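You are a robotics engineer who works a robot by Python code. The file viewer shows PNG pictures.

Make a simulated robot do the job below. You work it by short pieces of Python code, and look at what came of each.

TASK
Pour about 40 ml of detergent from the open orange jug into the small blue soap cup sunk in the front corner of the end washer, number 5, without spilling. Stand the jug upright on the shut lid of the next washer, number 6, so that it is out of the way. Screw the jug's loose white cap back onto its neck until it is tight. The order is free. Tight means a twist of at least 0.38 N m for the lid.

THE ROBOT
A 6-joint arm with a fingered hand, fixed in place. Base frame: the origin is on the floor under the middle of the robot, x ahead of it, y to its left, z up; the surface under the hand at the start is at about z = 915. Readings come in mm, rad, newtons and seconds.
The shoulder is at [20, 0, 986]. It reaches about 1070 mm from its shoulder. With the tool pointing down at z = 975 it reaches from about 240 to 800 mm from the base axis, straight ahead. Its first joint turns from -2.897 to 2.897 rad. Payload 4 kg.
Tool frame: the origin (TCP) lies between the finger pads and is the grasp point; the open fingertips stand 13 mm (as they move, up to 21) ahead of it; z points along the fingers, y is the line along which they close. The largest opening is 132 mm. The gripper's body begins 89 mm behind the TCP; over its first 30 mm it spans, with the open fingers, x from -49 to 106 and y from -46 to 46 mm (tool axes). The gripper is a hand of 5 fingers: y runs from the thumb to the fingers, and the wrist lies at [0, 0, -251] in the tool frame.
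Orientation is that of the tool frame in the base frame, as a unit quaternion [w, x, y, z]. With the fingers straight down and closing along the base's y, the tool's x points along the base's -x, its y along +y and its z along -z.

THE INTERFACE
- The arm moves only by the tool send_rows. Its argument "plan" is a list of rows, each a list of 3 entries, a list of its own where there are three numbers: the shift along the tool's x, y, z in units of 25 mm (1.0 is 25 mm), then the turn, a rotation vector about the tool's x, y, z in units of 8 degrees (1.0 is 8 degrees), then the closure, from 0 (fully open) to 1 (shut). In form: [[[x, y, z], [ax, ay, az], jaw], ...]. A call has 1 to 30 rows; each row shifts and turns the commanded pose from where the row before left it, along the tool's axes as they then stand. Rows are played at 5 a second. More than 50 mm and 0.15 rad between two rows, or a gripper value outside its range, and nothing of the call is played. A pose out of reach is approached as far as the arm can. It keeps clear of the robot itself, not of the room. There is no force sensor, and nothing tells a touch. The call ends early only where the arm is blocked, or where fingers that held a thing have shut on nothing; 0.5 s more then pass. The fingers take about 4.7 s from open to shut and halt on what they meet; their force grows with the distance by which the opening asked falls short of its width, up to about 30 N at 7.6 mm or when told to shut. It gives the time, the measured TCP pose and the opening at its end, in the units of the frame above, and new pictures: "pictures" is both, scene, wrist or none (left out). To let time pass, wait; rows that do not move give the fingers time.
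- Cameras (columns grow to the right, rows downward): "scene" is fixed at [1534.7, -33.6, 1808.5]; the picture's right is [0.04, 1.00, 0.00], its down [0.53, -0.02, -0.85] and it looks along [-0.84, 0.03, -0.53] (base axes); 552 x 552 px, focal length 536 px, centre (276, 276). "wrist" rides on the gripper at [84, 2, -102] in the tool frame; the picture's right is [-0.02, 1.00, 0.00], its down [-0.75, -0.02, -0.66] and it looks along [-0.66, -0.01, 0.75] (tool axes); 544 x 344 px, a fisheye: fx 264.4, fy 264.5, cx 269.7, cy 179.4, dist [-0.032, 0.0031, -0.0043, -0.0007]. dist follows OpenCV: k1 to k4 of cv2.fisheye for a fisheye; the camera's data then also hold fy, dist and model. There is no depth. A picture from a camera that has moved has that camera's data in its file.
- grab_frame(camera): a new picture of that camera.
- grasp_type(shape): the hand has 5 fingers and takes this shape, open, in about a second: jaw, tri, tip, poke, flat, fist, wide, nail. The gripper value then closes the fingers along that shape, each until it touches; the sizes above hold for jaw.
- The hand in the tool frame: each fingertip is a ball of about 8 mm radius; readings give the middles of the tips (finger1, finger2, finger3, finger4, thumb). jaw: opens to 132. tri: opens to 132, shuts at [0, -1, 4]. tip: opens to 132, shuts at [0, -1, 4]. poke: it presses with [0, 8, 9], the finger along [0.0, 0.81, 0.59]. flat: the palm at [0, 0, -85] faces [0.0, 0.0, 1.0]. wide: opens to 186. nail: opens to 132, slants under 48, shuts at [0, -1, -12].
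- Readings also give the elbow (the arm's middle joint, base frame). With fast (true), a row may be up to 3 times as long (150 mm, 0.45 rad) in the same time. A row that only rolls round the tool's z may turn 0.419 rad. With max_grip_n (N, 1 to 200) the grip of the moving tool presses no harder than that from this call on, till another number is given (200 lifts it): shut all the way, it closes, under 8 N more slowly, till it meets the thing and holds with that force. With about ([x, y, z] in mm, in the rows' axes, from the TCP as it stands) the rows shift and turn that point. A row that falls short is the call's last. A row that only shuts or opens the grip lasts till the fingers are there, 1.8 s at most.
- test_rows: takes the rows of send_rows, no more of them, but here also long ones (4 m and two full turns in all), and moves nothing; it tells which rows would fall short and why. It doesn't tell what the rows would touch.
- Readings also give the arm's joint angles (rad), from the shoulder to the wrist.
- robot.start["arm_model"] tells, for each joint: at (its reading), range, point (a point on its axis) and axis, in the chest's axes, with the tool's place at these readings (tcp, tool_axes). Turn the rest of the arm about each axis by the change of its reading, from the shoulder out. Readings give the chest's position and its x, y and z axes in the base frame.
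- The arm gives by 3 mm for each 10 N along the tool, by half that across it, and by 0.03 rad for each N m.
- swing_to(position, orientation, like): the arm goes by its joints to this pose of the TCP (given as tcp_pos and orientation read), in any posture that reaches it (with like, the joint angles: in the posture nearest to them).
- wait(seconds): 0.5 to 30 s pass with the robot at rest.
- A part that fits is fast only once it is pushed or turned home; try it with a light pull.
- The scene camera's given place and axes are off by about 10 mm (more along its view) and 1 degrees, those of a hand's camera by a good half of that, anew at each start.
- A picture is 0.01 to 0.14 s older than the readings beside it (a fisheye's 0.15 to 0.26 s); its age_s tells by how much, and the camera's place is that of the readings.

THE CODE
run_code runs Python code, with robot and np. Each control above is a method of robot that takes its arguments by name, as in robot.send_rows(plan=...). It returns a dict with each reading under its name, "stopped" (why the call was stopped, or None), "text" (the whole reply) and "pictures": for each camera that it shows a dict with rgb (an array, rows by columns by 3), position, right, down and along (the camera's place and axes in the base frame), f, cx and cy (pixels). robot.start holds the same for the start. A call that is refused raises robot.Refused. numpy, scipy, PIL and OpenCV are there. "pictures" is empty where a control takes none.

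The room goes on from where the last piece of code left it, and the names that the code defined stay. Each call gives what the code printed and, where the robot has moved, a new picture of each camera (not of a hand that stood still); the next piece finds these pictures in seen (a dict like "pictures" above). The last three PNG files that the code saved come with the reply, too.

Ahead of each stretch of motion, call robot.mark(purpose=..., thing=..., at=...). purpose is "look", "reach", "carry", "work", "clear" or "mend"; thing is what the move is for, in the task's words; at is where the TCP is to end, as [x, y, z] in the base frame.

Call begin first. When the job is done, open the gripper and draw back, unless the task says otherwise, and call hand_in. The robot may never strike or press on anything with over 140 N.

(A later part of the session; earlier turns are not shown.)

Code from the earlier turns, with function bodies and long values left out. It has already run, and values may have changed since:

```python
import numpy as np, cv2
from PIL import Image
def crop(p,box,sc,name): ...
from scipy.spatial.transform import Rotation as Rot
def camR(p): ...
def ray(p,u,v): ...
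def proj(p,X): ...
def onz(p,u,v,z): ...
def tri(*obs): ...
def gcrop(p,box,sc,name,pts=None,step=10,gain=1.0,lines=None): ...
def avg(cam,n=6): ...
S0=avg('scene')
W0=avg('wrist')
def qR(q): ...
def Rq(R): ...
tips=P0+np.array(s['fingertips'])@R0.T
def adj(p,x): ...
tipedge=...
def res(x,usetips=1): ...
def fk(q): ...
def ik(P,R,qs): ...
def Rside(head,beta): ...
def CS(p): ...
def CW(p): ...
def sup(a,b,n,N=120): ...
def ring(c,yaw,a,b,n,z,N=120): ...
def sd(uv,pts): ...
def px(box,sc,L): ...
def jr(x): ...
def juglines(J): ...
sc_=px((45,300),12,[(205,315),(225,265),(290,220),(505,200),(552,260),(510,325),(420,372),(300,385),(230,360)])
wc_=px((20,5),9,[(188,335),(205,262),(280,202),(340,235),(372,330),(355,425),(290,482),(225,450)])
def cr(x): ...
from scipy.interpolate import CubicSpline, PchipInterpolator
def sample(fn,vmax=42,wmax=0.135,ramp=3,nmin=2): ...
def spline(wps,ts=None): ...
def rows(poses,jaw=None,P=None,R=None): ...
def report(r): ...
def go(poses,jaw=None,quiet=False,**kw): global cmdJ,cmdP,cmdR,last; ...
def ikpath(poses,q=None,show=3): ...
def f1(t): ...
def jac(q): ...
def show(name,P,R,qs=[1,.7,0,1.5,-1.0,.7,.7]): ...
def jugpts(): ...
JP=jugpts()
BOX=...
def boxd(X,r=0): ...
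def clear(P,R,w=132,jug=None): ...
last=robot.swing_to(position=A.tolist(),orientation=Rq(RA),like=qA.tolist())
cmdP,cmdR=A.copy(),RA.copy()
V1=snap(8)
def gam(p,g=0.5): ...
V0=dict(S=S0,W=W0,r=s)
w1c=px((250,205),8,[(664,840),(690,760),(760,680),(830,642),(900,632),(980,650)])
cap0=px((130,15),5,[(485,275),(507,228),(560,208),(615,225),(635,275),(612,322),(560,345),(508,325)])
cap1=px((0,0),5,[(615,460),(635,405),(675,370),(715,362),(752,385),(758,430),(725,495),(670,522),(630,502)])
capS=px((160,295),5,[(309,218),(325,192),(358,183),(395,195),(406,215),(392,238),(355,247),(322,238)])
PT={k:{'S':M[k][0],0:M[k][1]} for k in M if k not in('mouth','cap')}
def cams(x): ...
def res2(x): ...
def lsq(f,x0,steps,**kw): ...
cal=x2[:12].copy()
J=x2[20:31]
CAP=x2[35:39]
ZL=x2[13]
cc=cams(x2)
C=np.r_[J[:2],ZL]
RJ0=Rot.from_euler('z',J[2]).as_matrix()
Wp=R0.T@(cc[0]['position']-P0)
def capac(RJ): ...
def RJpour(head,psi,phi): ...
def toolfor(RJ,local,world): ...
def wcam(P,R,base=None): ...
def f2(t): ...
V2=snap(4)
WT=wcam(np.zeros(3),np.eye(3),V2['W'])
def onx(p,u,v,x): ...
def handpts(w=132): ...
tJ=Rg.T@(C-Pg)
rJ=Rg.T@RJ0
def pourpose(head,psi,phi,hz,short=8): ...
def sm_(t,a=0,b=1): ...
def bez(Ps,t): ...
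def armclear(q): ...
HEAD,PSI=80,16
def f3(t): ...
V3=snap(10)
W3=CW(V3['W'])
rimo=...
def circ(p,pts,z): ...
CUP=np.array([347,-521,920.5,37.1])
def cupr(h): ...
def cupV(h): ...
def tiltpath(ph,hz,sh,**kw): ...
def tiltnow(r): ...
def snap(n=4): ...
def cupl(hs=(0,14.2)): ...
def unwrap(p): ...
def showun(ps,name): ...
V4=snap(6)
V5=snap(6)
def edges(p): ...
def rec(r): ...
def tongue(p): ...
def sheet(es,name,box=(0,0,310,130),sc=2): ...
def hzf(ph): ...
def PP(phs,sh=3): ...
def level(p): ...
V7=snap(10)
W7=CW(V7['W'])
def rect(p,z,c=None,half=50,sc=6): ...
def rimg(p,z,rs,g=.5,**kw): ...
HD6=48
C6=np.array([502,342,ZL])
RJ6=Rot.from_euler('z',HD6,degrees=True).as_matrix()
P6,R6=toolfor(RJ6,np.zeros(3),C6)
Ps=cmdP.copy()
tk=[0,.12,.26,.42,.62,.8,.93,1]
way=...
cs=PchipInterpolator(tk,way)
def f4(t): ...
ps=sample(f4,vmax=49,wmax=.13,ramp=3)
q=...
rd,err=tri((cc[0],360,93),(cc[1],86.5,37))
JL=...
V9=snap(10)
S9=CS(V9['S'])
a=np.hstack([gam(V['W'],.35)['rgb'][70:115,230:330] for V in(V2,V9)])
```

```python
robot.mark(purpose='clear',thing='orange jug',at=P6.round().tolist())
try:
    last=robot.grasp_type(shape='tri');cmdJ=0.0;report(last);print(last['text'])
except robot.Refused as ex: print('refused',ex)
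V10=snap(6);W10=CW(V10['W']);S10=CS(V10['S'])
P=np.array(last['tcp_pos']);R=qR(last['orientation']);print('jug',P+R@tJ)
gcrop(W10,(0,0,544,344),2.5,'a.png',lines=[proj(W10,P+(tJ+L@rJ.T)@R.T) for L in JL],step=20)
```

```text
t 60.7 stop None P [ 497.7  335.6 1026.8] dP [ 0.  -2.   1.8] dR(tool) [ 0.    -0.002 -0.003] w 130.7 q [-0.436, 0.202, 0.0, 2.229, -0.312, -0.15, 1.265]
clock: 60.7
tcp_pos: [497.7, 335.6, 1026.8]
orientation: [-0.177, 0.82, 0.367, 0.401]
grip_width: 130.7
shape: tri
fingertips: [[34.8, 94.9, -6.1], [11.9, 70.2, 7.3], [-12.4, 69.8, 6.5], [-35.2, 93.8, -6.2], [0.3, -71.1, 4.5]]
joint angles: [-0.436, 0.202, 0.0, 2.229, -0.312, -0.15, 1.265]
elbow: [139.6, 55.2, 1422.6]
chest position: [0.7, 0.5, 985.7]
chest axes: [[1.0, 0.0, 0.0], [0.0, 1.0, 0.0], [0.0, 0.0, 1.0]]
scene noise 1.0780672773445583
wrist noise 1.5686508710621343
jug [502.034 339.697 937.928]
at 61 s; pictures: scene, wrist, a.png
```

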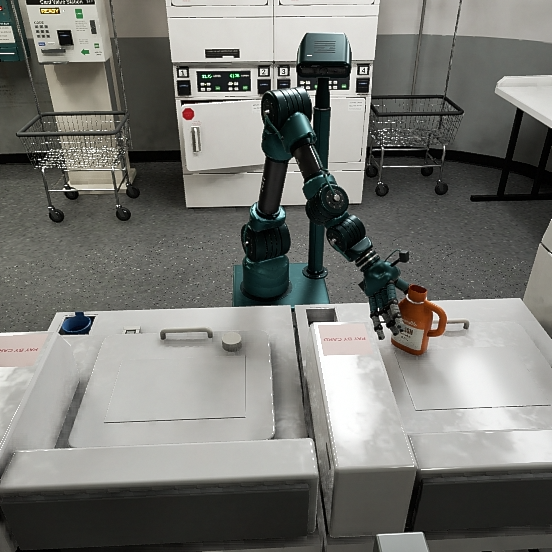

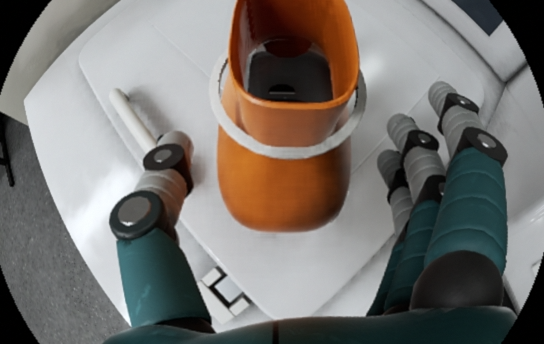

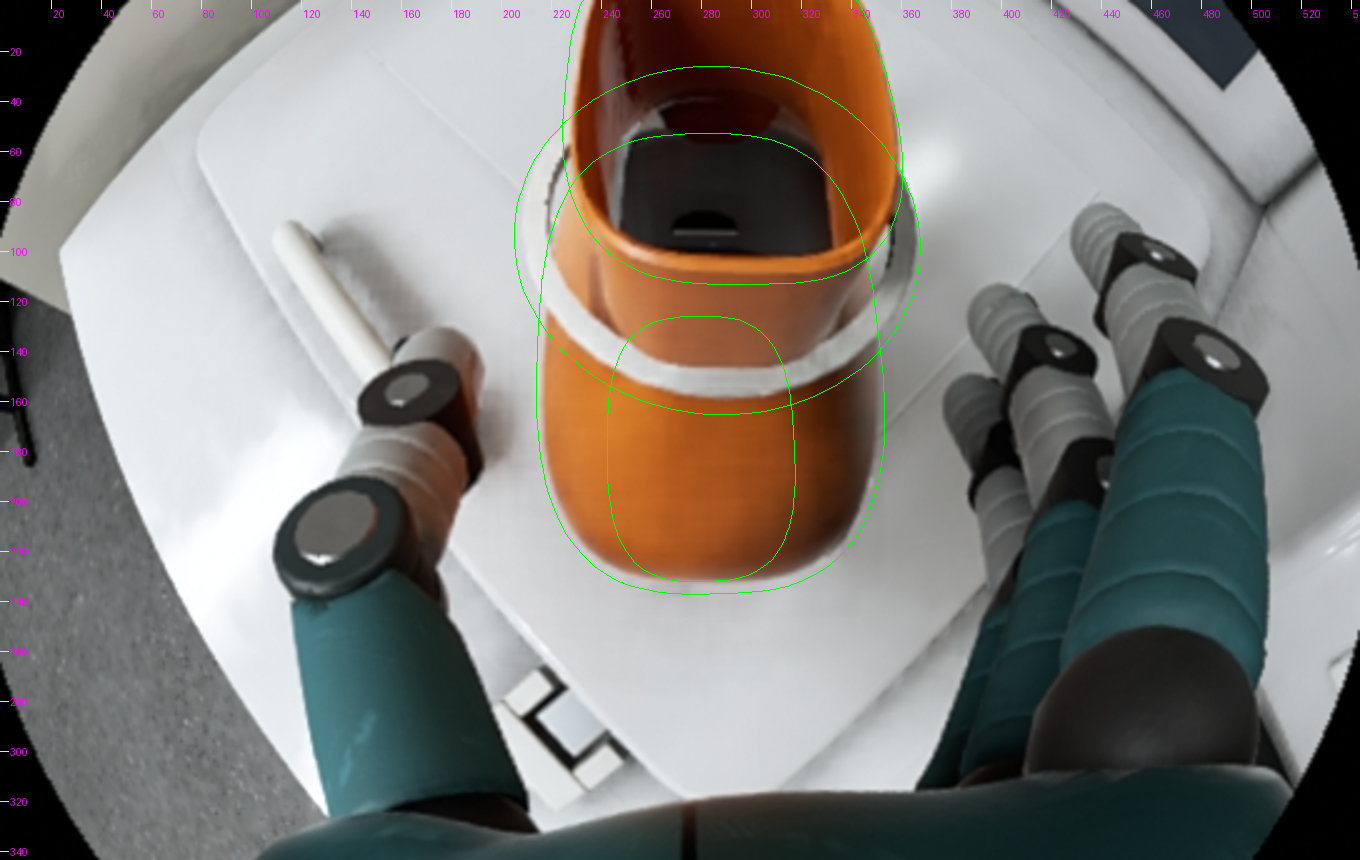

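```python
C6=np.array([503,339.7,ZL]);Ps=cmdP.copy();zt=cmdR[:,2]
Ph=np.array([CAP[0],CAP[1],990.])
tk=[0,.2,.45,.75,.92,1]
way=np.array([Ps,Ps-105*zt,[405,170,1105],[432,-10,1085],[472,-90,1030],Ph]);cs=PchipInterpolator(tk,way)
dR0=Rot.from_matrix(Rside(HD6,37.5).T@cmdR).as_rotvec()
def f5(t):
    return cs(t),Rside(HD6+(180-HD6)*sm_(t,.12,1.0),37.5+52.5*sm_(t,.1,.62))@Rot.from_rotvec(dR0*(1-sm_(t,0,.3))).as_matrix()
ps=sample(f5,vmax=42,wmax=.14,ramp=3);print(len(ps))
js=0.44*sm_(np.arange(len(ps)),5,len(ps)-2)
q=np.array(last['joint angles'])
def cleartri(p,r,w,jug=None):
    X=p+np.array([[35,100,-6],[-35,100,-6],[35,75,-30],[-35,75,-30]])@r.T
    return clear(p,r,w,jug),boxd(X,10)
for (p,r),j in zip(ps,js):
    q,e_=ik(p,r,q);print(p.round(),q.round(2),round(e_,3),cleartri(p,r,132*(1-j),(C6,RJ6)))
print(robot.test_rows(plan=rows(ps,js))['text'])
```

```text
24
[ 490.  332. 1035.] [-0.43  0.18  0.    2.24 -0.32 -0.14  1.27] 0.0 ([(34.0, 'box6'), ('jug', 26.0)], (20.0, 'box6'))
[ 476.  319. 1054.] [-0.41  0.11  0.    2.26 -0.33 -0.09  1.27] 0.0 ([(28.0, 'box6'), ('jug', 32.0)], (7.0, 'box6'))
[ 455.  295. 1079.] [-0.37  0.02  0.    2.28 -0.36  0.01  1.26] 0.0 ([(18.0, 'box6'), ('jug', 51.0)], (-1.0, 'box6'))
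[ 438.  269. 1091.] [-0.28 -0.03  0.    2.23 -0.45  0.23  1.2 ] 0.0 ([(15.0, 'box6'), ('jug', 66.0)], (10.0, 'box6'))
[ 428.  251. 1096.] [-0.22 -0.03  0.    2.17 -0.52  0.42  1.14] 0.0 ([(13.0, 'box6'), ('jug', 74.0)], (13.0, 'box6'))
[ 421.  235. 1099.] [-0.18 -0.02  0.    2.1  -0.57  0.59  1.08] 0.0 ([(18.0, 'box6'), ('jug', 81.0)], (14.0, 'box6'))
[ 414.  220. 1102.] [-0.17 -0.    0.    2.04 -0.6   0.74  1.02] 0.0 ([(20.0, 'box6'), ('jug', 87.0)], (14.0, 'box6'))
[ 410.  205. 1103.] [-0.16  0.02  0.    1.99 -0.61  0.87  0.94] 0.0 ([(24.0, 'box6'), ('jug', 92.0)], (12.0, 'box6'))
[ 407.  190. 1104.] [-0.16  0.03  0.    1.94 -0.59  0.98  0.84] 0.0 ([(29.0, 'box6'), ('jug', 96.0)], (10.0, 'box6'))
[ 405.  175. 1105.] [-0.18  0.04  0.    1.91 -0.54  1.07  0.71] 0.0 ([(34.0, 'box6'), ('jug', 101.0)], (7.0, 'box6'))
[ 405.  159. 1105.] [-0.19  0.05  0.    1.88 -0.45  1.15  0.54] 0.0 ([(35.0, 'box6'), ('jug', 107.0)], (3.0, 'box6'))
[ 406.  142. 1104.] [-0.21  0.05  0.    1.88 -0.33  1.2   0.33] 0.0 ([(33.0, 'box6'), ('jug', 116.0)], (1.0, 'box6'))
[ 408.  123. 1103.] [-0.23  0.04  0.    1.88 -0.19  1.22  0.09] 0.0 ([(31.0, 'box6'), ('jug', 129.0)], (-1.0, 'box6'))
[ 410.  102. 1101.] [-0.22  0.03  0.    1.89 -0.07  1.22 -0.16] 0.0 ([(29.0, 'box6'), ('jug', 144.0)], (-2.0, 'box6'))
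[ 414.   80. 1099.] [-0.2   0.03  0.    1.9  -0.01  1.21 -0.38] 0.0 ([(28.0, 'box6'), ('jug', 162.0)], (-4.0, 'box6'))
[ 417.   57. 1097.] [-0.14  0.03  0.    1.91  0.    1.2  -0.58] 0.0 ([(26.0, 'box6'), ('jug', 182.0)], (-5.0, 'box6'))
[ 422.   34. 1093.] [-0.08  0.04  0.    1.91  0.    1.19 -0.77] 0.0 ([(30.0, 'box6'), ('jug', 203.0)], (-4.0, 'box6'))
[ 427.   11. 1089.] [-0.03  0.05  0.    1.91  0.    1.18 -0.96] 0.0 ([(38.0, 'box6'), ('jug', 225.0)], (-1.0, 'box6'))
[ 432.  -11. 1085.] [ 0.03  0.06  0.    1.91  0.    1.17 -1.15] 0.0 ([(49.0, 'box6'), ('jug', 247.0)], (8.0, 'box6'))
[ 442.  -37. 1075.] [ 0.09  0.09  0.    1.9   0.    1.15 -1.35] 0.0 ([(61.0, 'box6'), ('jug', 271.0)], (21.0, 'box6'))
[ 457.  -66. 1057.] [ 0.15  0.14  0.    1.89  0.    1.11 -1.55] 0.0 ([(79.0, 'box6'), ('jug', 297.0)], (41.0, 'box6'))
[ 472.  -91. 1029.] [ 0.2   0.2   0.    1.89  0.    1.05 -1.72] 0.0 ([(52.0, 'h5'), ('jug', 318.0)], (59.0, 'box6'))
[ 477.  -99. 1003.] [ 0.21  0.24  0.    1.91  0.    0.99 -1.78] 0.0 ([(34.0, 'h5'), ('jug', 325.0)], (62.0, 'lid5'))
[ 479. -100.  990.] [ 0.21  0.26  0.    1.93  0.    0.95 -1.79] 0.0 ([(26.0, 'h5'), ('jug', 326.0)], (49.0, 'lid5'))
every row is in reach
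fingertips at the last pose, as now bent (base frame): [[444.0, -6.0, 997.0], [467.0, -31.0, 984.0], [491.0, -31.0, 984.0], [514.0, -7.0, 997.0], [479.0, -172.0, 986.0]]
at 61 s; pictures: scene, wrist
```

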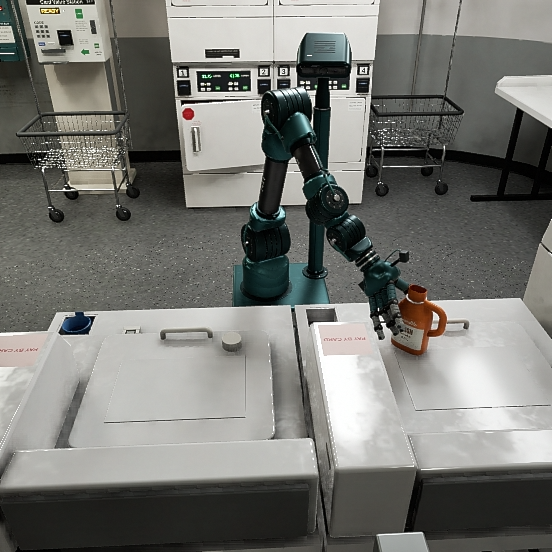

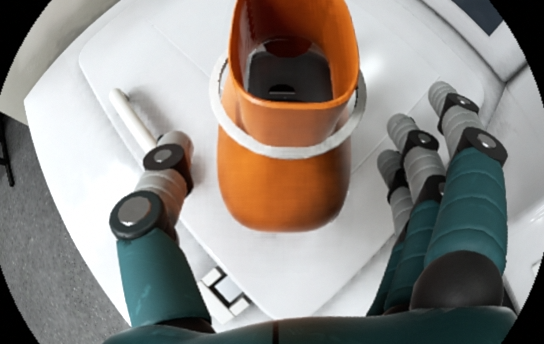

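```python
print('reader top',tri((cc[0],366,121),(cc[1],71,10)),tri((cc[0],407,121),(cc[1],53,8.5)),'kink',onz(cc['S'],71,346,1020))
BOX['box6']=([560,76,0],[985,215,1100]);BOX['read6']=([525,90,0],[600,200,1045])
way=np.array([Ps,Ps-105*zt+[-6,6,0],[392,175,1110],[418,-15,1090],[470,-92,1030],Ph]);cs=PchipInterpolator(tk,way)
ps=sample(f5,vmax=42,wmax=.14,ramp=3);js=0.44*sm_(np.arange(len(ps)),5,len(ps)-2)
cl=[cleartri(p,r,132*(1-j),(C6,RJ6)) for (p,r),j in zip(ps,js)]
mc=min(min(c[0][0][0],c[0][1][1],c[1][0]) for c in cl);tr=robot.test_rows(plan=rows(ps,js))['text'];print(len(ps),mc,tr[:40])
if mc>15 and tr.startswith('every'):
    robot.mark(purpose='reach',thing='white cap',at=[float(CAP[0]),float(CAP[1]),958.])
    r=go(ps,jaw=js);print(r['fingertips'])
    V11=snap(4);V11=snap(4);W11=CW(V11['W'])
    def capl(c,zt,rr=24.15,h=23): return [ring(np.array(c),0,rr,rr,2,zt),ring(np.array(c),0,rr,rr,2,zt-h)]
    P=np.array(last['tcp_pos']);R=qR(last['orientation'])
    gcrop(W11,(120,20,440,260),4,'a.png',pts=np.vstack([proj(W11,L[::3]) for L in capl(CAP[:2],CAP[2])]+[proj(W11,P+np.array(r['fingertips'])@R.T)]),step=20)
```

```text
reader top (array([ 544.953,   96.426, 1018.256]), [1.9, 1.9]) (array([ 541.721,  171.844, 1018.894]), [2.9, 2.9]) kink [ 563.507 -456.342 1020.   ]
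24 15.0 every row is in reach
fingertips at the
at 61 s; pictures: scene, wrist
```

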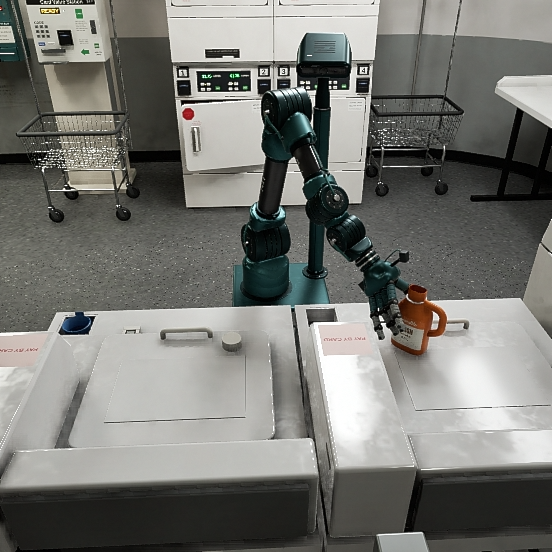

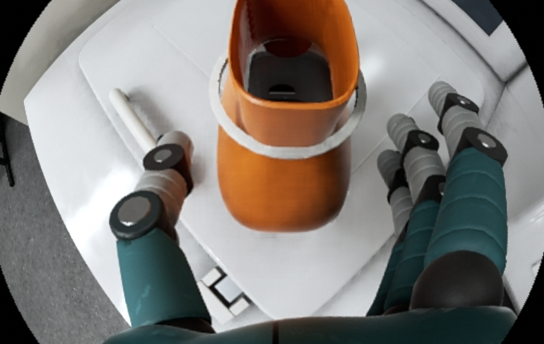

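```python
BOX['read6']=([528,92,0],[600,190,1025])
cl=[cleartri(p,r,132*(1-j),(C6,RJ6)) for (p,r),j in zip(ps,js)]
print(min(min(c[0][0][0],c[0][1][1],c[1][0]) for c in cl))
robot.mark(purpose='reach',thing='white cap',at=[float(CAP[0]),float(CAP[1]),958.])
r=go(ps,jaw=js);print(r['fingertips'])
V11=snap(2);V11=snap(6);W11=CW(V11['W'])
def capl(c,zt,rr=24.15,h=23): return [ring(np.array(c),0,rr,rr,2,zt),ring(np.array(c),0,rr,rr,2,zt-h)]
P=np.array(last['tcp_pos']);R=qR(last['orientation'])
gcrop(W11,(160,40,400,240),5,'a.png',pts=np.vstack([proj(W11,L[::3]) for L in capl(CAP[:2],CAP[2])]+[proj(W11,P+np.array(r['fingertips'])@R.T)]),step=20)
```

```text
24.0
t 66.1 stop None P [ 480.  -100.1  991.4] dP [ 1.2 -0.1  1.4] dR(tool) [-0.004  0.002  0.002] w 75.2 q [0.22, 0.258, 0.0, 1.923, -0.007, 0.96, -1.782]
[[35.2, 102.3, -10.9], [12.0, 45.3, 5.5], [-12.0, 45.5, 5.4], [-34.7, 102.1, -11.5], [0.3, -47.7, 3.1]]
scene noise 1.0780497456394915
wrist noise 1.1750188415610874
scene noise 1.0775224956487301
wrist noise 1.467947283711129
at 66 s; pictures: scene, wrist, a.png
```

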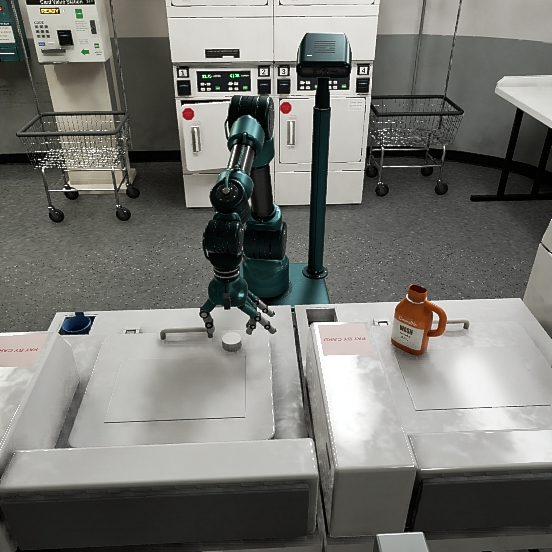

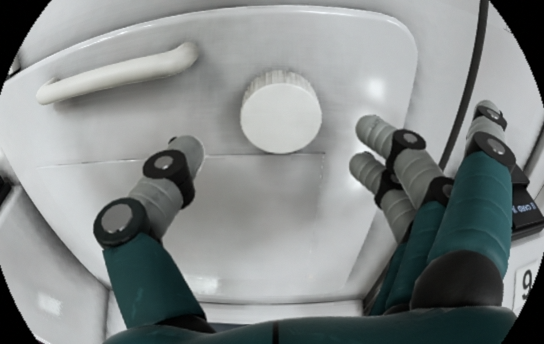

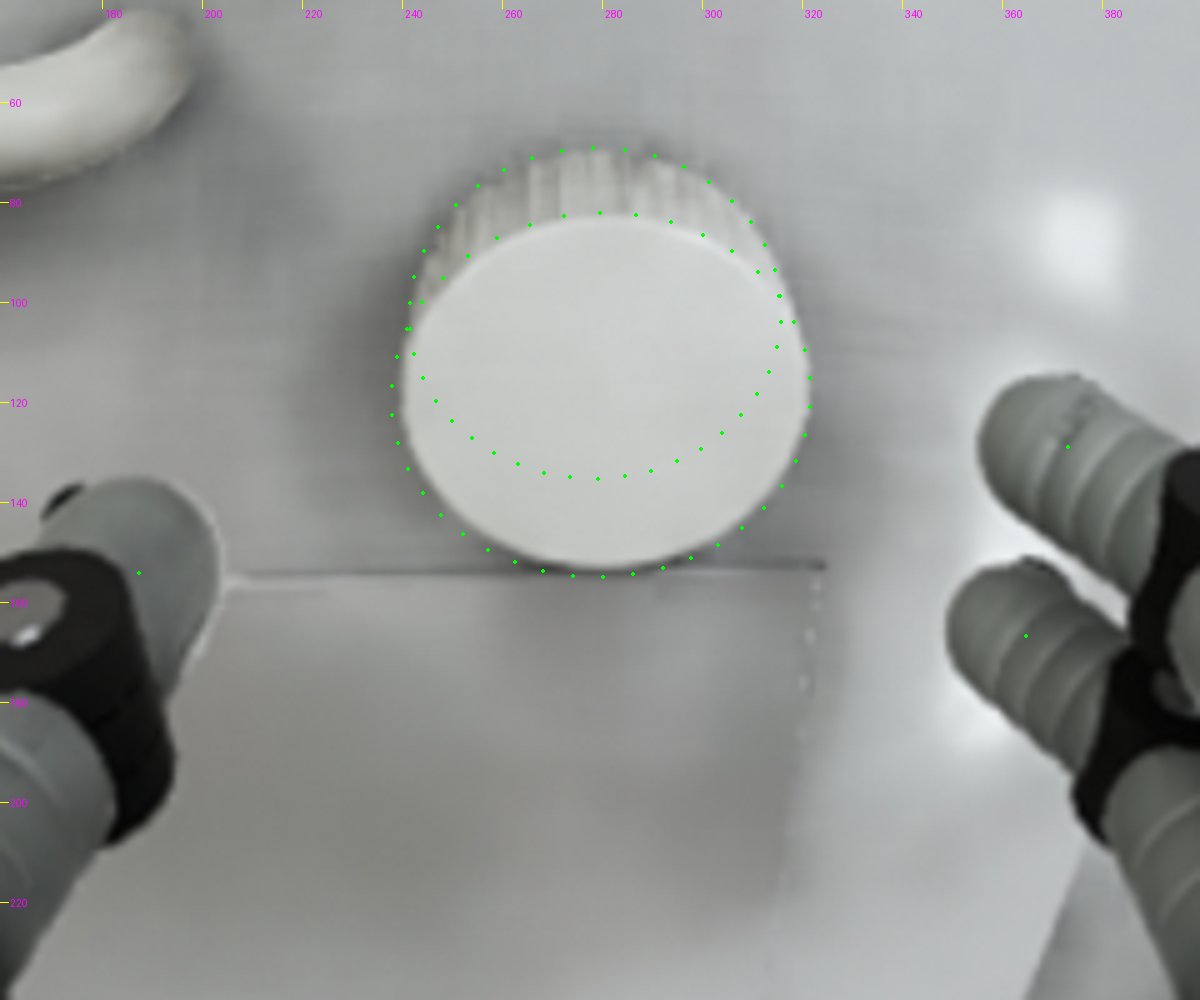

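```python
cap11=px((160,40),5,[(401,390),(420,310),(490,245),(600,214),(715,240),(790,310),(811,385),(790,470),(715,541),(600,568),(490,541),(420,470)])
PT2={k:dict(v) for k,v in PT.items() if k[:3] not in('con','box')}
PT2['pan5'][11]=(324.8,152.6);PT2['recA'][3]=(127,158);PT2['recA'][7]=(118.5,153.5);PT2['recD']={0:(45,62.3),3:(164.3,28.3)}
PT2['pan5c']={1:(322.5,147),11:(42,163.5)};del PT2['pan5c'];del PT2['recA'][7]
PT2['pan6']={'S':(393.5,351),0:None};del PT2['pan6']
base={'S':CS(S0),0:CW(W0),1:CW(V1['W']),3:W3,11:W11};vk=[0,1,3,11];keys2=list(PT2)
def cams2(x):
    c={'S':adj(base['S'],x[:6])}
    for i,k in enumerate(vk): c[k]=adj(base[k],x[6:12]+x[14+6*i:20+6*i])
    return c
n1=38
X0=np.array([tri(*[(base[c],*uv) for c,uv in PT2[k].items()])[0] for k in keys2])
tips11=P+np.array(last['fingertips'])@R.T
te11={4:px((160,40),5,[(135,476),(195,503),(220,565),(208,625)]),1:px((160,40),5,[(978,445),(1000,393),(1055,373),(1005,502)]),2:px((160,40),5,[(946,630),(970,580),(972,685)])}
def res3(x):
    c_=cams2(x);ca=x[n1:n1+4];cu=x[n1+4:n1+8];bias=x[n1+8];X=x[n1+9:].reshape(-1,3);r=[]
    for k,Pk in zip(keys2,X):
        for c,uv in PT2[k].items(): r+=list((proj(c_[c],Pk)[0]-uv)/.8)
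        if k[:3] in('cor','rec'): r.append((Pk[2]-x[12])/1)
        if k in('h5','h6a','pan5','pan5b'): r.append((Pk[2]-x[13])/2)
    r+=list((proj(c_['S'],tips[4])[0]-(215,216.8))/0.8)+list((proj(c_['S'],tips[3])[0]-(282,223))/1.0)
    for c,te,tp in((0,tipedge,tips),(11,te11,tips11)):
        for i,L in te.items():
            for u,v in L:
                o,d=ray(adj(base[c],x[6:12]),u,v); r.append((np.linalg.norm(np.cross(tp[i]-o,d))-(8 if i<4 else 9.3))/1.2)
    t=x[:12]+cal;r+=list(t[:3]/[7,7,12])+list(t[3:6]/0.012)+list(t[6:9]/[6,6,8])+list(t[9:12]/0.008)+list(x[14:38]/np.tile([.7]*3+[.002]*3,4))
    cap=ring(ca[:2],0,ca[3],ca[3],2,ca[2]);cup=ring(cu[:2],0,cu[3],cu[3],2,cu[2])
    for c,ob in(('S',capS),(0,cap0),(1,cap1),(11,cap11)): r+=list((sd(proj(c_[c],cap),ob)-bias)/.6)
    for c,ob in(('S',sc_),(0,wc_),(1,w1c),(3,rimo)): r+=list((sd(proj(c_[c],cup),ob)-bias)/.8)
    return np.array(r)
x0=np.r_[np.zeros(12),916,937,np.zeros(24),CAP,CUP,0,X0.ravel()]
o=lsq(res3,x0,np.full(len(x0),1e-5));x3=o.x;cov=np.linalg.inv(o.jac.T@o.jac)
print(o.cost,x3[:14]);print('cap',x3[n1:n1+4],np.sqrt(np.diag(cov))[n1:n1+4],'cup',x3[n1+4:n1+8],x3[n1+8])
c_=cams2(x3);Wc=adj(W11,x3[6:12]);print('cap in this view',circ(Wc,cap11,x3[n1+2]),c_[11]['position']-Wc['position'])
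print('cam in tool',R.T@(Wc['position']-P),Wp)
```

```text
28.696185531432523 [  4.828  -2.072  -3.831  -0.002  -0.003  -0.001   0.053   0.669   0.308   0.002   0.002  -0.005 914.828 934.167]
cap [478.762 -99.559 958.372  23.747] [0.809 0.595 1.35  0.311] cup [ 346.538 -521.416  920.313   37.058] 0.21121373673457353
cap in this view (array([479.463, -99.309,  23.878]), np.float64(0.15966031264374334)) [-0.527 -0.181 -0.114]
cam in tool [  75.083   -3.694 -101.384] [  76.897   -2.501 -101.945]
at 66 s; pictures: none, as the robot has not moved
```

```python
cal=cal+x3[:12]
Pc=np.array([478.7,-100.3,955.0]);Rc=cmdR.copy()
ps=sample(lambda t:(cmdP+(Pc-cmdP)*t,Rc),vmax=12,ramp=2)
r=go(ps,jaw=np.linspace(.46,.53,len(ps)))
r=go([(Pc,Rc)],jaw=1.0,max_grip_n=200);print(r['fingertips'])
V12=snap(2);V12=snap(6);W12=CW(V12['W'])
P=np.array(last['tcp_pos']);R=qR(last['orientation'])
gcrop(W12,(170,70,400,230),5,'a.png',pts=np.vstack([proj(W12,L[::3]) for L in capl([479,-99.5],958.4,23.8)]+[proj(W12,P+np.array(r['fingertips'])@R.T)]),step=20)
```

```text
t 67.2 stop None P [ 477.8 -100.3  957.8] dP [-0.9  0.   2.8] dR(tool) [-0.002  0.002  0.004] w 62.4 q [0.218, 0.293, 0.0, 1.981, -0.005, 0.869, -1.782]
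t 69.1 stop None P [ 477.9 -100.2  957.9] dP [-0.8  0.1  2.9] dR(tool) [-0.002  0.002  0.004] w 38.3 q [0.218, 0.293, 0.0, 1.981, -0.007, 0.869, -1.782]
[[35.1, 91.4, -2.9], [11.3, 24.5, 4.7], [-11.9, 26.9, 5.4], [-34.4, 90.9, -2.6], [0.0, -30.3, 2.4]]
scene noise 1.0788267622826369
wrist noise 5.5234346000543555
scene noise 1.0796246078095155
wrist noise 2.4673761353405954
at 69 s; pictures: scene, wrist, a.png
```

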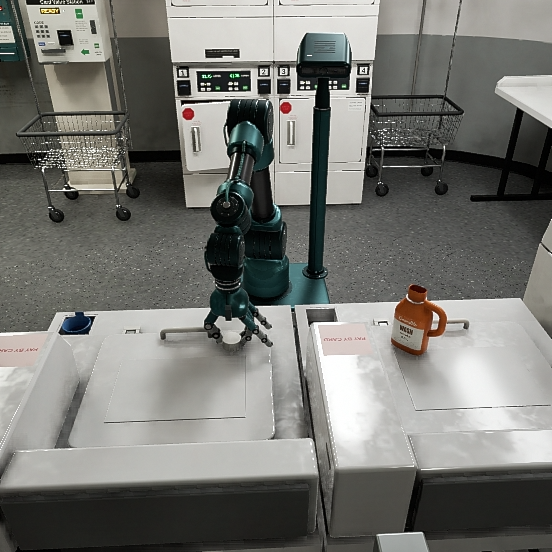

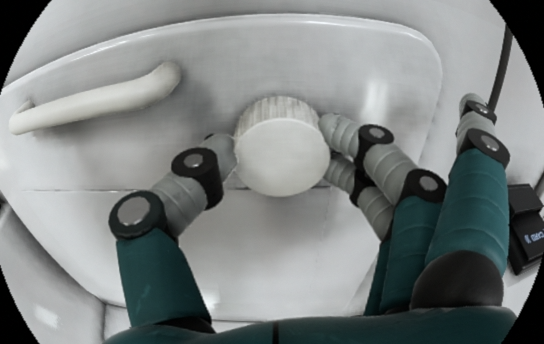

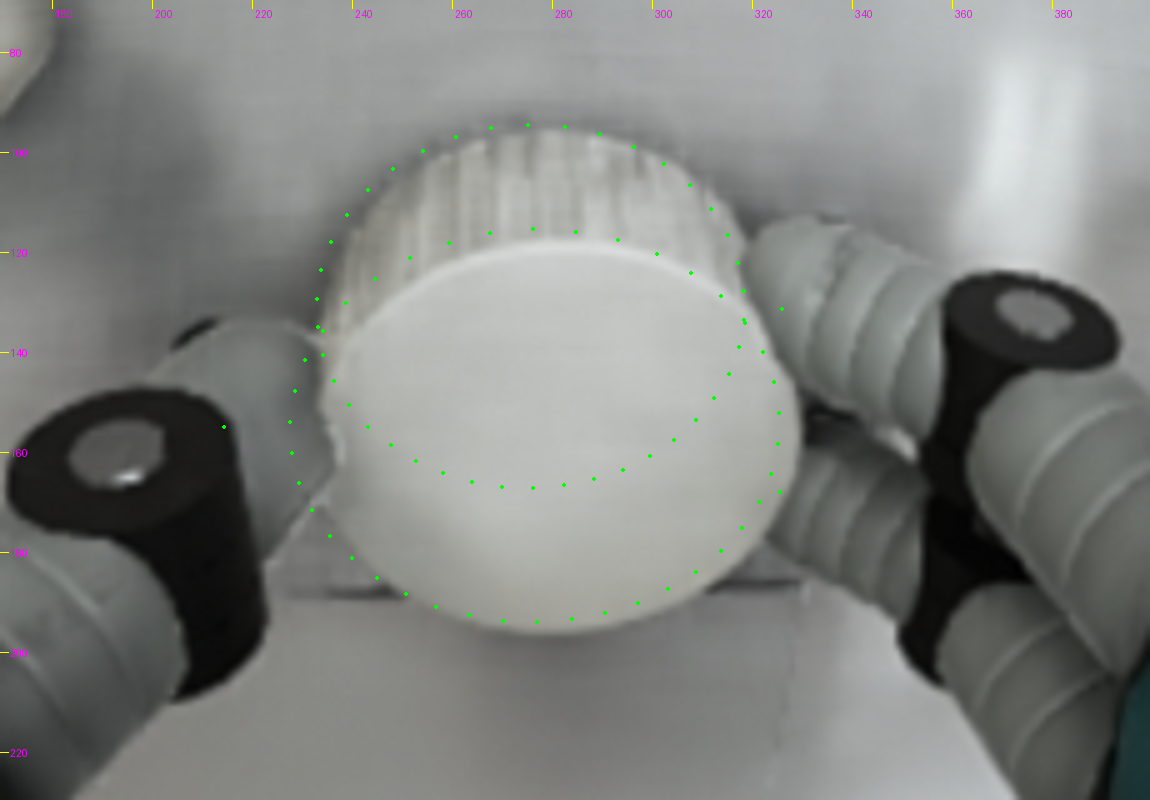

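```python
robot.mark(purpose='carry',thing='white cap to the neck of the jug',at=[503,340,1108])
r=go([(Pc+[0,0,d],Rc) for d in(4,12,22,30)]);print(r['fingertips'])
V13=snap(2);V13=snap(8);W13=CW(V13['W'])
def con(p,lo=90,hi=230):
    q=dict(p);q['rgb']=np.clip((p['rgb'].astype(float)-lo)/(hi-lo)*255,0,255).astype(np.uint8);return q
gcrop(con(W12),(210,80,350,210),8,'a.png');gcrop(con(W13),(210,80,350,210),8,'b.png')
gcrop(CS(V13['S']),(190,290,290,360),10,'c.png')
```

```text
t 70.3 stop None P [477.9 -99.3 987.2] dP [-0.8  1.   2.2] dR(tool) [-0.002  0.002  0.004] w 38.3 q [0.218, 0.26, 0.0, 1.937, -0.007, 0.944, -1.78]
[[35.2, 80.9, 3.2], [11.3, 24.5, 4.7], [-11.9, 26.9, 5.4], [-35.3, 88.3, -1.3], [0.0, -30.3, 2.4]]
scene noise 1.0802717859505566
wrist noise 5.337697338985758
scene noise 1.0788627473678334
wrist noise 3.71410058337022
at 70 s; pictures: scene, wrist, a.png, b.png, c.png
```

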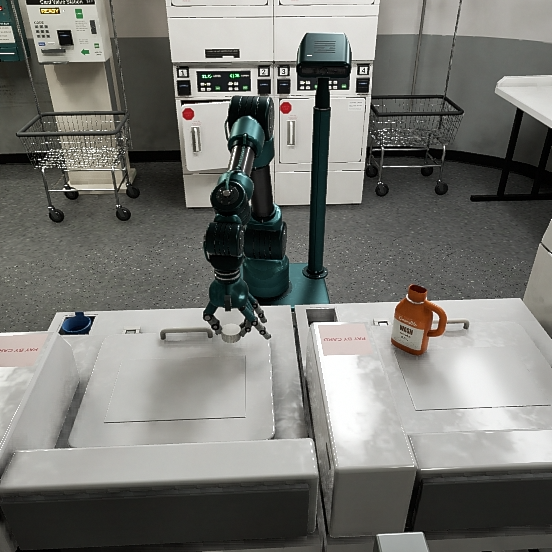

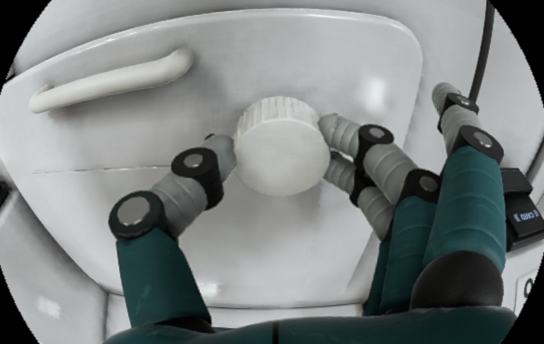

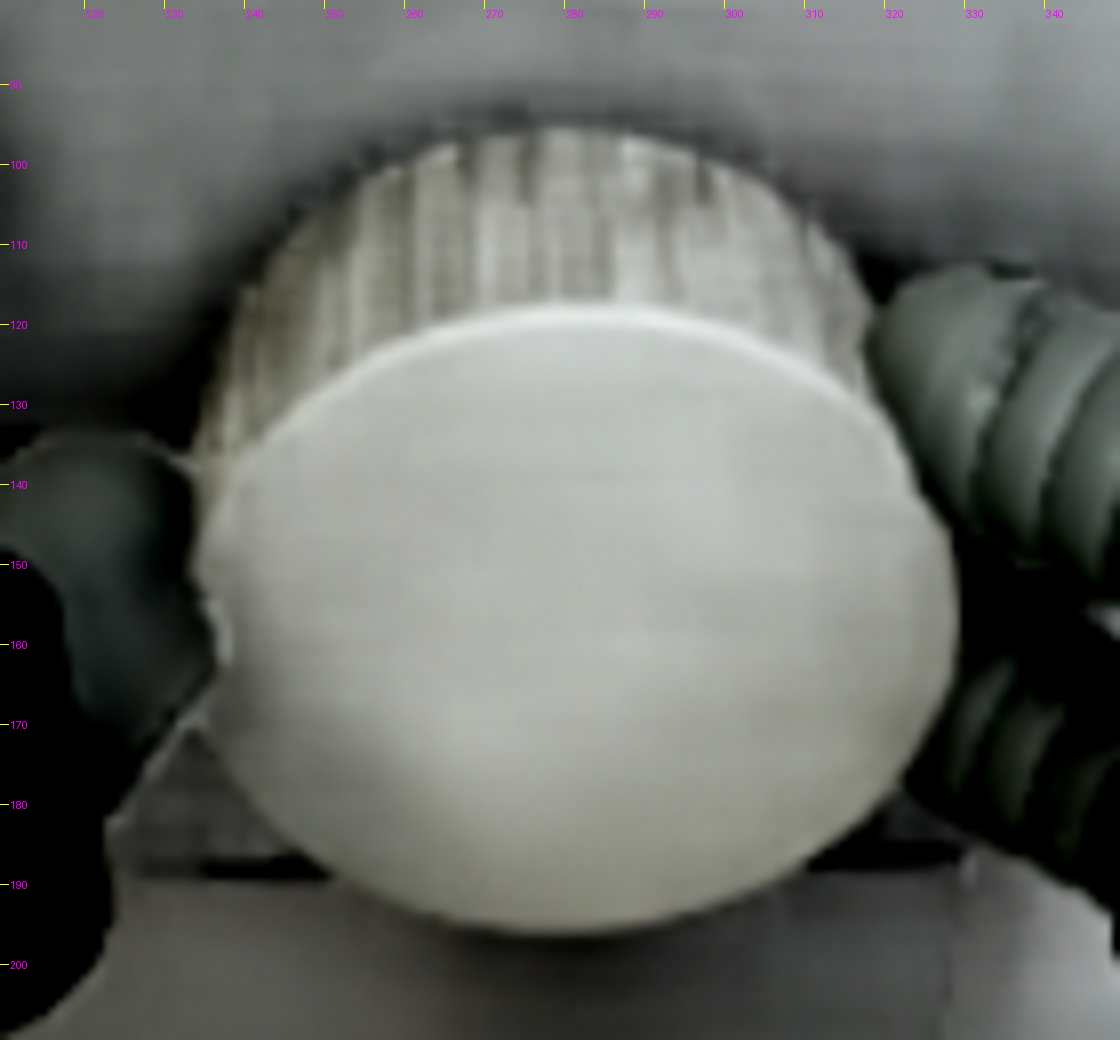

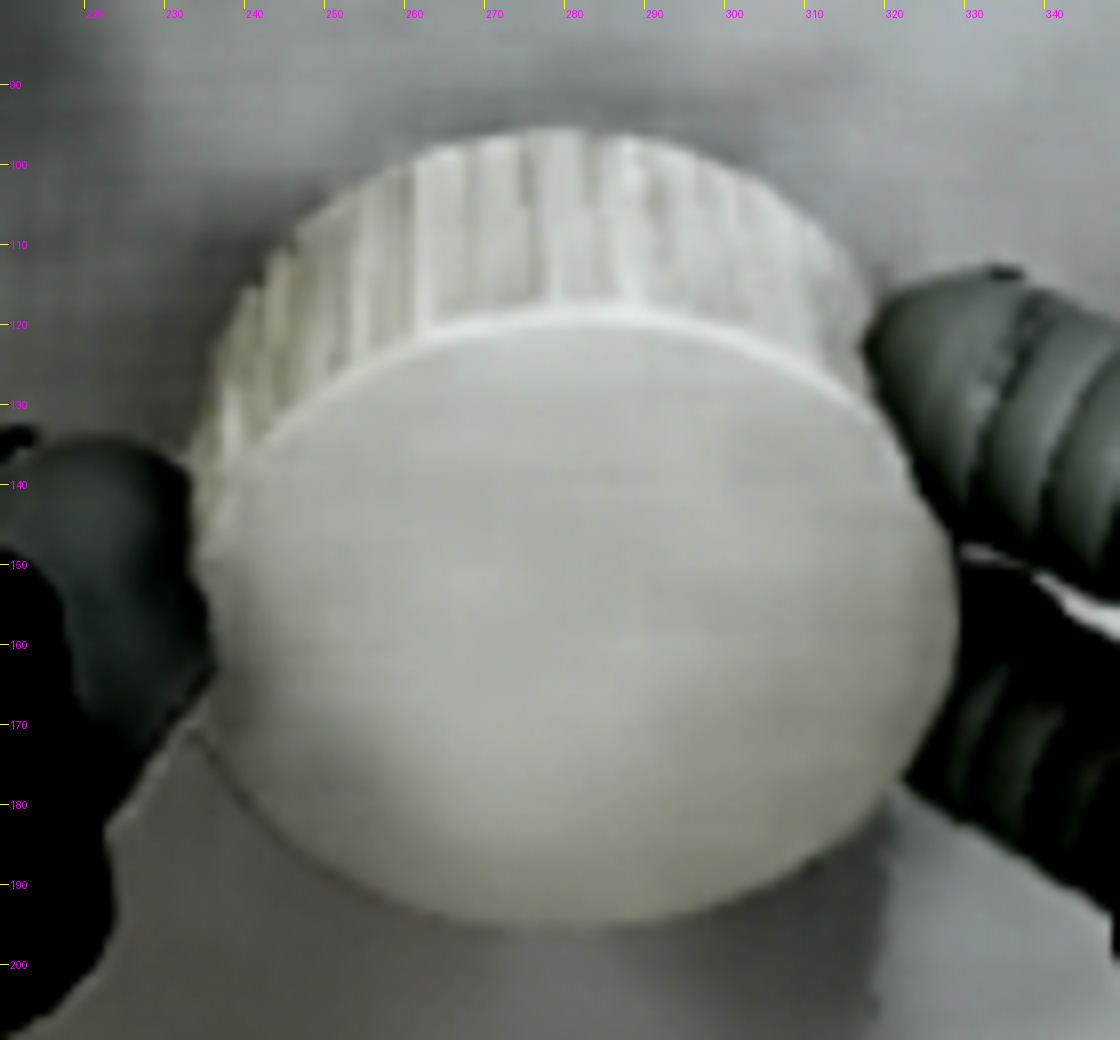

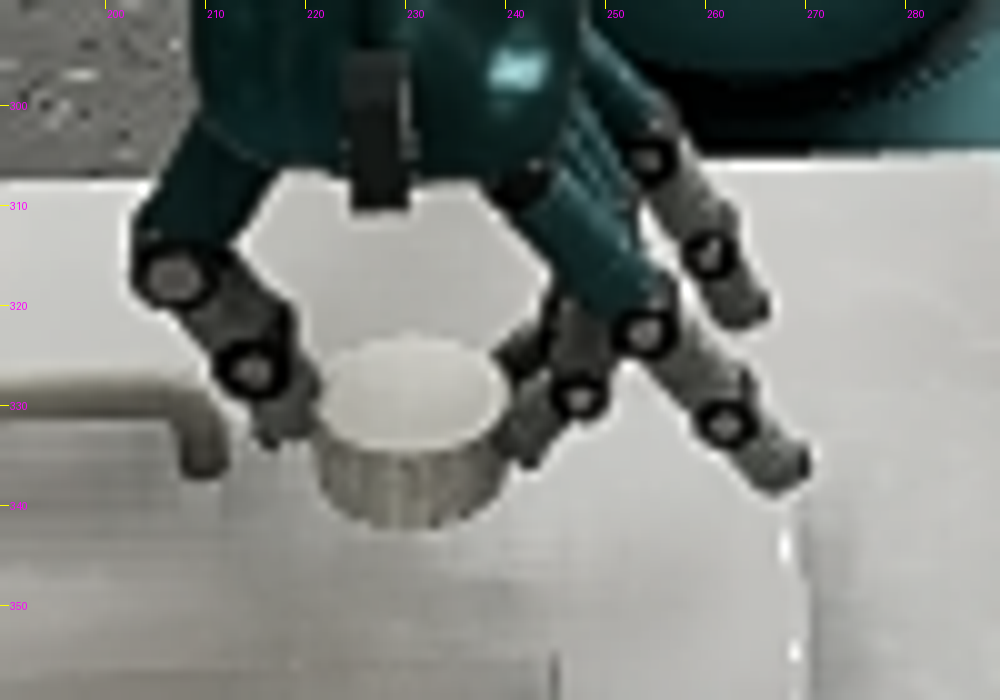

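```python
# mean camera-in-tool over all still views
Vs=[V0,V1,V2,V3,V4,V5,V7,V9,V10,V11,V12,V13];pp=[];rr_=[]
for V in Vs:
    w=CW(V['W']);P=np.array(V['r']['tcp_pos']);R=qR(V['r']['orientation']);pp.append(R.T@(w['position']-P));rr_.append(R.T@camR(w))
print(np.std(pp,0));Wp=np.mean(pp,0);WR=Rot.from_matrix(rr_).mean().as_matrix();print(Wp,np.std([Rot.from_matrix(WR.T@x).as_rotvec() for x in rr_],0))
WT=wcam(np.zeros(3),np.eye(3),V13['W'])
ct=px((210,80),8,[(260,440),(340,372),(450,319),(590,300),(720,322),(830,375),(900,450),(945,530),(960,620),(940,720),(890,795),(800,868),(680,918),(560,931),(440,915),(330,868),(240,792)])
cb=px((210,80),8,[(245,290),(310,218),(420,156),(550,128),(660,138),(760,180),(835,245)])
def capring(x,h,rr=23.8):
    Rr=Rot.from_rotvec([x[3],x[4],0]).as_matrix();return x[:3]+ring(np.zeros(2),0,rr,rr,2,h)@Rr.T
for hh in(22,23,24):
    o=lsq(lambda x:np.r_[sd(proj(WT,capring(x,0)),ct),sd(proj(WT,capring(x,hh)),cb)],np.zeros(5),np.full(5,1e-5));print(hh,o.x,o.fun.std())
    if hh==23: CT=o.x
# jug mouth from the release picture
W10=CW(V10['W']);S10=CS(V10['S'])
m10=px((0,0),2.5,[(588,10),(575,90),(572,160),(590,225),(640,262),(720,274),(810,272),(868,245),(897,180),(895,110),(868,25)])
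r10=px((0,0),2.5,[(545,170),(524,235),(538,310),(590,366),(660,393),(730,399),(800,388),(865,355),(910,290)])
def fm(x): return np.r_[sd(proj(W10,ring(x[:2],x[3],J[6],J[7],3.1,x[2])),m10),sd(proj(W10,ring(x[:2],0,x[4],x[4],2,x[2]-24.7)),r10)]
o=lsq(fm,np.array([503,340,1105,.84,24.]),np.full(5,1e-5));print('mouth',o.x,o.fun.std());MO=o.x.copy()
Ps=cmdP.copy();Ph=np.array([MO[0],MO[1],1143.]);H0=288
tk=[0,.2,.5,.8,1];way=np.array([Ps,[462,-80,1060],[420,90,1135],[462,275,1152],Ph]);cs=PchipInterpolator(tk,way)
def f6(t): return cs(t),Rside(180+(H0-180)*sm_(t,.05,1),90)
ps=sample(f6,vmax=42,wmax=.14,ramp=3);q=np.array(last['joint angles'])
for p,r in ps:
    q,e_=ik(p,r,q);print(p.round(),q.round(2),round(e_,3),cleartri(p,r,40,(C6,RJ6)))
print(robot.test_rows(plan=rows(ps))['text'])
```

```text
[1.    1.016 1.065]
[  74.855   -3.066 -102.253] [0.002 0.002 0.001]
22 [-2.545  0.09  -2.844  0.009  0.022] 0.5060337577464765
23 [-2.972  0.167 -2.28   0.011  0.011] 0.4169167720565851
24 [-3.372  0.243 -1.743  0.012 -0.   ] 0.3641222416416013
mouth [ 502.981  340.678 1105.145    0.814   24.04 ] 1.3087662971800471
[ 477. -100.  999.] [ 0.21  0.24  0.    1.92  0.    0.97 -1.79] 0.0 ([(34.0, 'h5'), ('jug', 328.0)], (58.0, 'lid5'))
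[ 471.  -94. 1026.] [ 0.21  0.21  0.    1.89  0.    1.04 -1.79] 0.0 ([(54.0, 'h5'), ('jug', 323.0)], (79.0, 'box6'))
[ 462.  -79. 1061.] [ 0.18  0.15  0.    1.86  0.    1.13 -1.88] 0.0 ([(88.0, 'h5'), ('jug', 309.0)], (81.0, 'read6'))
[ 451.  -54. 1084.] [ 0.12  0.11  0.    1.85  0.    1.18 -1.97] 0.0 ([(104.0, 'box6'), ('jug', 287.0)], (94.0, 'read6'))
[ 440.  -20. 1102.] [ 0.05  0.07  0.    1.85  0.    1.22 -2.03] 0.0 ([(105.0, 'box6'), ('jug', 261.0)], (113.0, 'box6'))
[ 430.   16. 1116.] [-0.04  0.04  0.    1.84  0.    1.26 -2.08] 0.0 ([(108.0, 'box6'), ('jug', 234.0)], (137.0, 'box6'))
[ 423.   51. 1126.] [-0.13  0.03  0.    1.83  0.    1.29 -2.14] 0.0 ([(116.0, 'box6'), ('jug', 211.0)], (157.0, 'box6'))
[ 420.   82. 1134.] [-0.2   0.03  0.    1.81  0.    1.31 -2.2 ] 0.0 ([(105.0, 'box6'), ('jug', 192.0)], (173.0, 'box6'))
[ 421.  111. 1138.] [-0.27  0.04  0.    1.78  0.    1.32 -2.27] 0.0 ([(100.0, 'box6'), ('jug', 171.0)], (184.0, 'box6'))
[ 425.  142. 1142.] [-0.34  0.07  0.    1.73  0.    1.34 -2.34] 0.0 ([(95.0, 'box6'), ('jug', 149.0)], (190.0, 'box6'))
[ 431.  175. 1146.] [-0.4   0.11  0.    1.68  0.    1.36 -2.42] 0.0 ([(89.0, 'box6'), ('jug', 125.0)], (194.0, 'box6'))
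[ 440.  209. 1149.] [-0.46  0.16  0.    1.61  0.    1.38 -2.5 ] 0.0 ([(82.0, 'box6'), ('jug', 101.0)], (198.0, 'box6'))
[ 450.  243. 1151.] [-0.51  0.21  0.    1.53  0.    1.4  -2.59] 0.0 ([(79.0, 'box6'), ('jug', 77.0)], (193.0, 'box6'))
[ 462.  275. 1152.] [-0.56  0.27  0.    1.44  0.    1.43 -2.68] 0.0 ([(91.0, 'box6'), ('jug', 47.0)], (179.0, 'box6'))
[ 478.  308. 1150.] [-0.59  0.35  0.    1.33  0.    1.46 -2.79] 0.0 ([(111.0, 'box6'), ('jug', 28.0)], (162.0, 'box6'))
[ 494.  331. 1146.] [-0.61  0.41  0.    1.24  0.    1.49 -2.84] 0.0 ([(110.0, 'box6'), ('jug', 24.0)], (150.0, 'box6'))
[ 503.  341. 1143.] [-0.61  0.44  0.    1.2   0.    1.5  -2.84] 0.0 ([(109.0, 'box6'), ('jug', 22.0)], (145.0, 'box6'))
every row is in reach
fingertips at the last pose, as now bent (base frame): [[436.0, 282.0, 1142.0], [484.0, 321.0, 1140.0], [473.0, 343.0, 1140.0], [408.0, 346.0, 1146.0], [531.0, 349.0, 1142.0]]
at 70 s; pictures: scene, wrist
```

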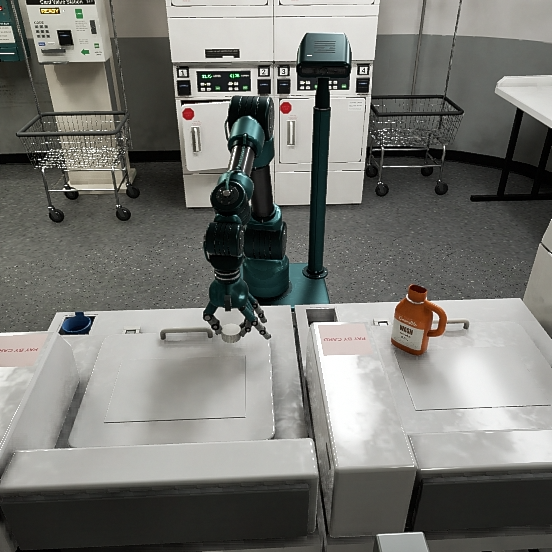

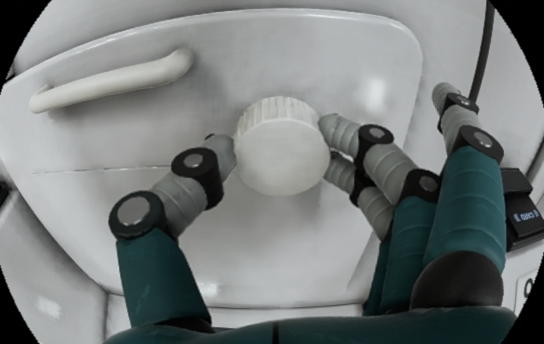

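```python
def picpose(p):
    R=camR(p)@WR.T;return p['position']-R@Wp,R
for V in(V9,V10,V11,V12,V13): print(picpose(CW(V['W']))[0],V['r']['tcp_pos'],fk(np.array(V['r']['joint angles']))[0])
CO=np.array([-3.0,0.1,0]);AX=MO[:2].copy()
def cappose(head,z):
    R=Rside(head,90);return np.r_[AX,z]-R@CO,R
Ph=cappose(H0,1138)[0]
way=np.array([Ps,[462,-80,1060],[420,90,1132],[462,275,1146],Ph]);cs=PchipInterpolator(tk,way)
ps=sample(f6,vmax=38,wmax=.14,ramp=4)
r=go(ps);print(r['fingertips'])
V14=snap(2);V14=snap(8);W14=CW(V14['W']);S14=CS(V14['S']);print(picpose(W14)[0])
def jl6(c,zt=MO[2],yaw=np.radians(HD6)): return [ring(c,yaw,J[6],J[7],3.1,zt),ring(c,0,24.05,24.05,2,zt-24.7),ring(c,yaw,J[3],J[4],3,zt-166)]
gcrop(W14,(190,20,370,210),6,'a.png',pts=np.vstack([proj(W14,L[::3]) for L in jl6(AX)]+[proj(WT,capring(CT,h)[::3]) for h in(0,23)]),step=10)
gcrop(gam(S14,.8),(375,245,465,335),11,'b.png')
```

```text
[ 497.511  336.52  1026.968] [497.6, 335.6, 1026.6] [ 496.529  336.126 1026.897]
[ 497.566  336.536 1027.109] [497.7, 335.6, 1026.8] [ 497.509  335.291 1027.275]
[ 479.764 -100.551  990.519] [480.0, -100.1, 991.4] [ 479.993 -101.186  992.378]
[476.15  -97.625 957.674] [477.9, -100.2, 957.9] [477.406 -99.518 958.097]
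[478.972 -98.327 986.093] [477.9, -99.3, 987.2] [478.316 -99.826 987.035]
t 74.7 stop None P [ 504.4  336.4 1139.2] dP [ 0.4 -1.5  1.2] dR(tool) [ 0.006 -0.002  0.   ] w 38.3 q [-0.607, 0.438, 0.0, 1.216, 0.002, 1.48, -2.848]
[[35.0, 80.0, 2.7], [11.3, 24.5, 4.7], [-11.9, 26.9, 5.4], [-35.3, 88.3, -1.3], [0.0, -30.3, 2.4]]
scene noise 1.078003726329529
wrist noise 2.377308696768795
scene noise 1.079025989866031
wrist noise 4.87829535188284
[ 504.769  336.488 1137.401]
at 75 s; pictures: scene, wrist, a.png, b.png
```

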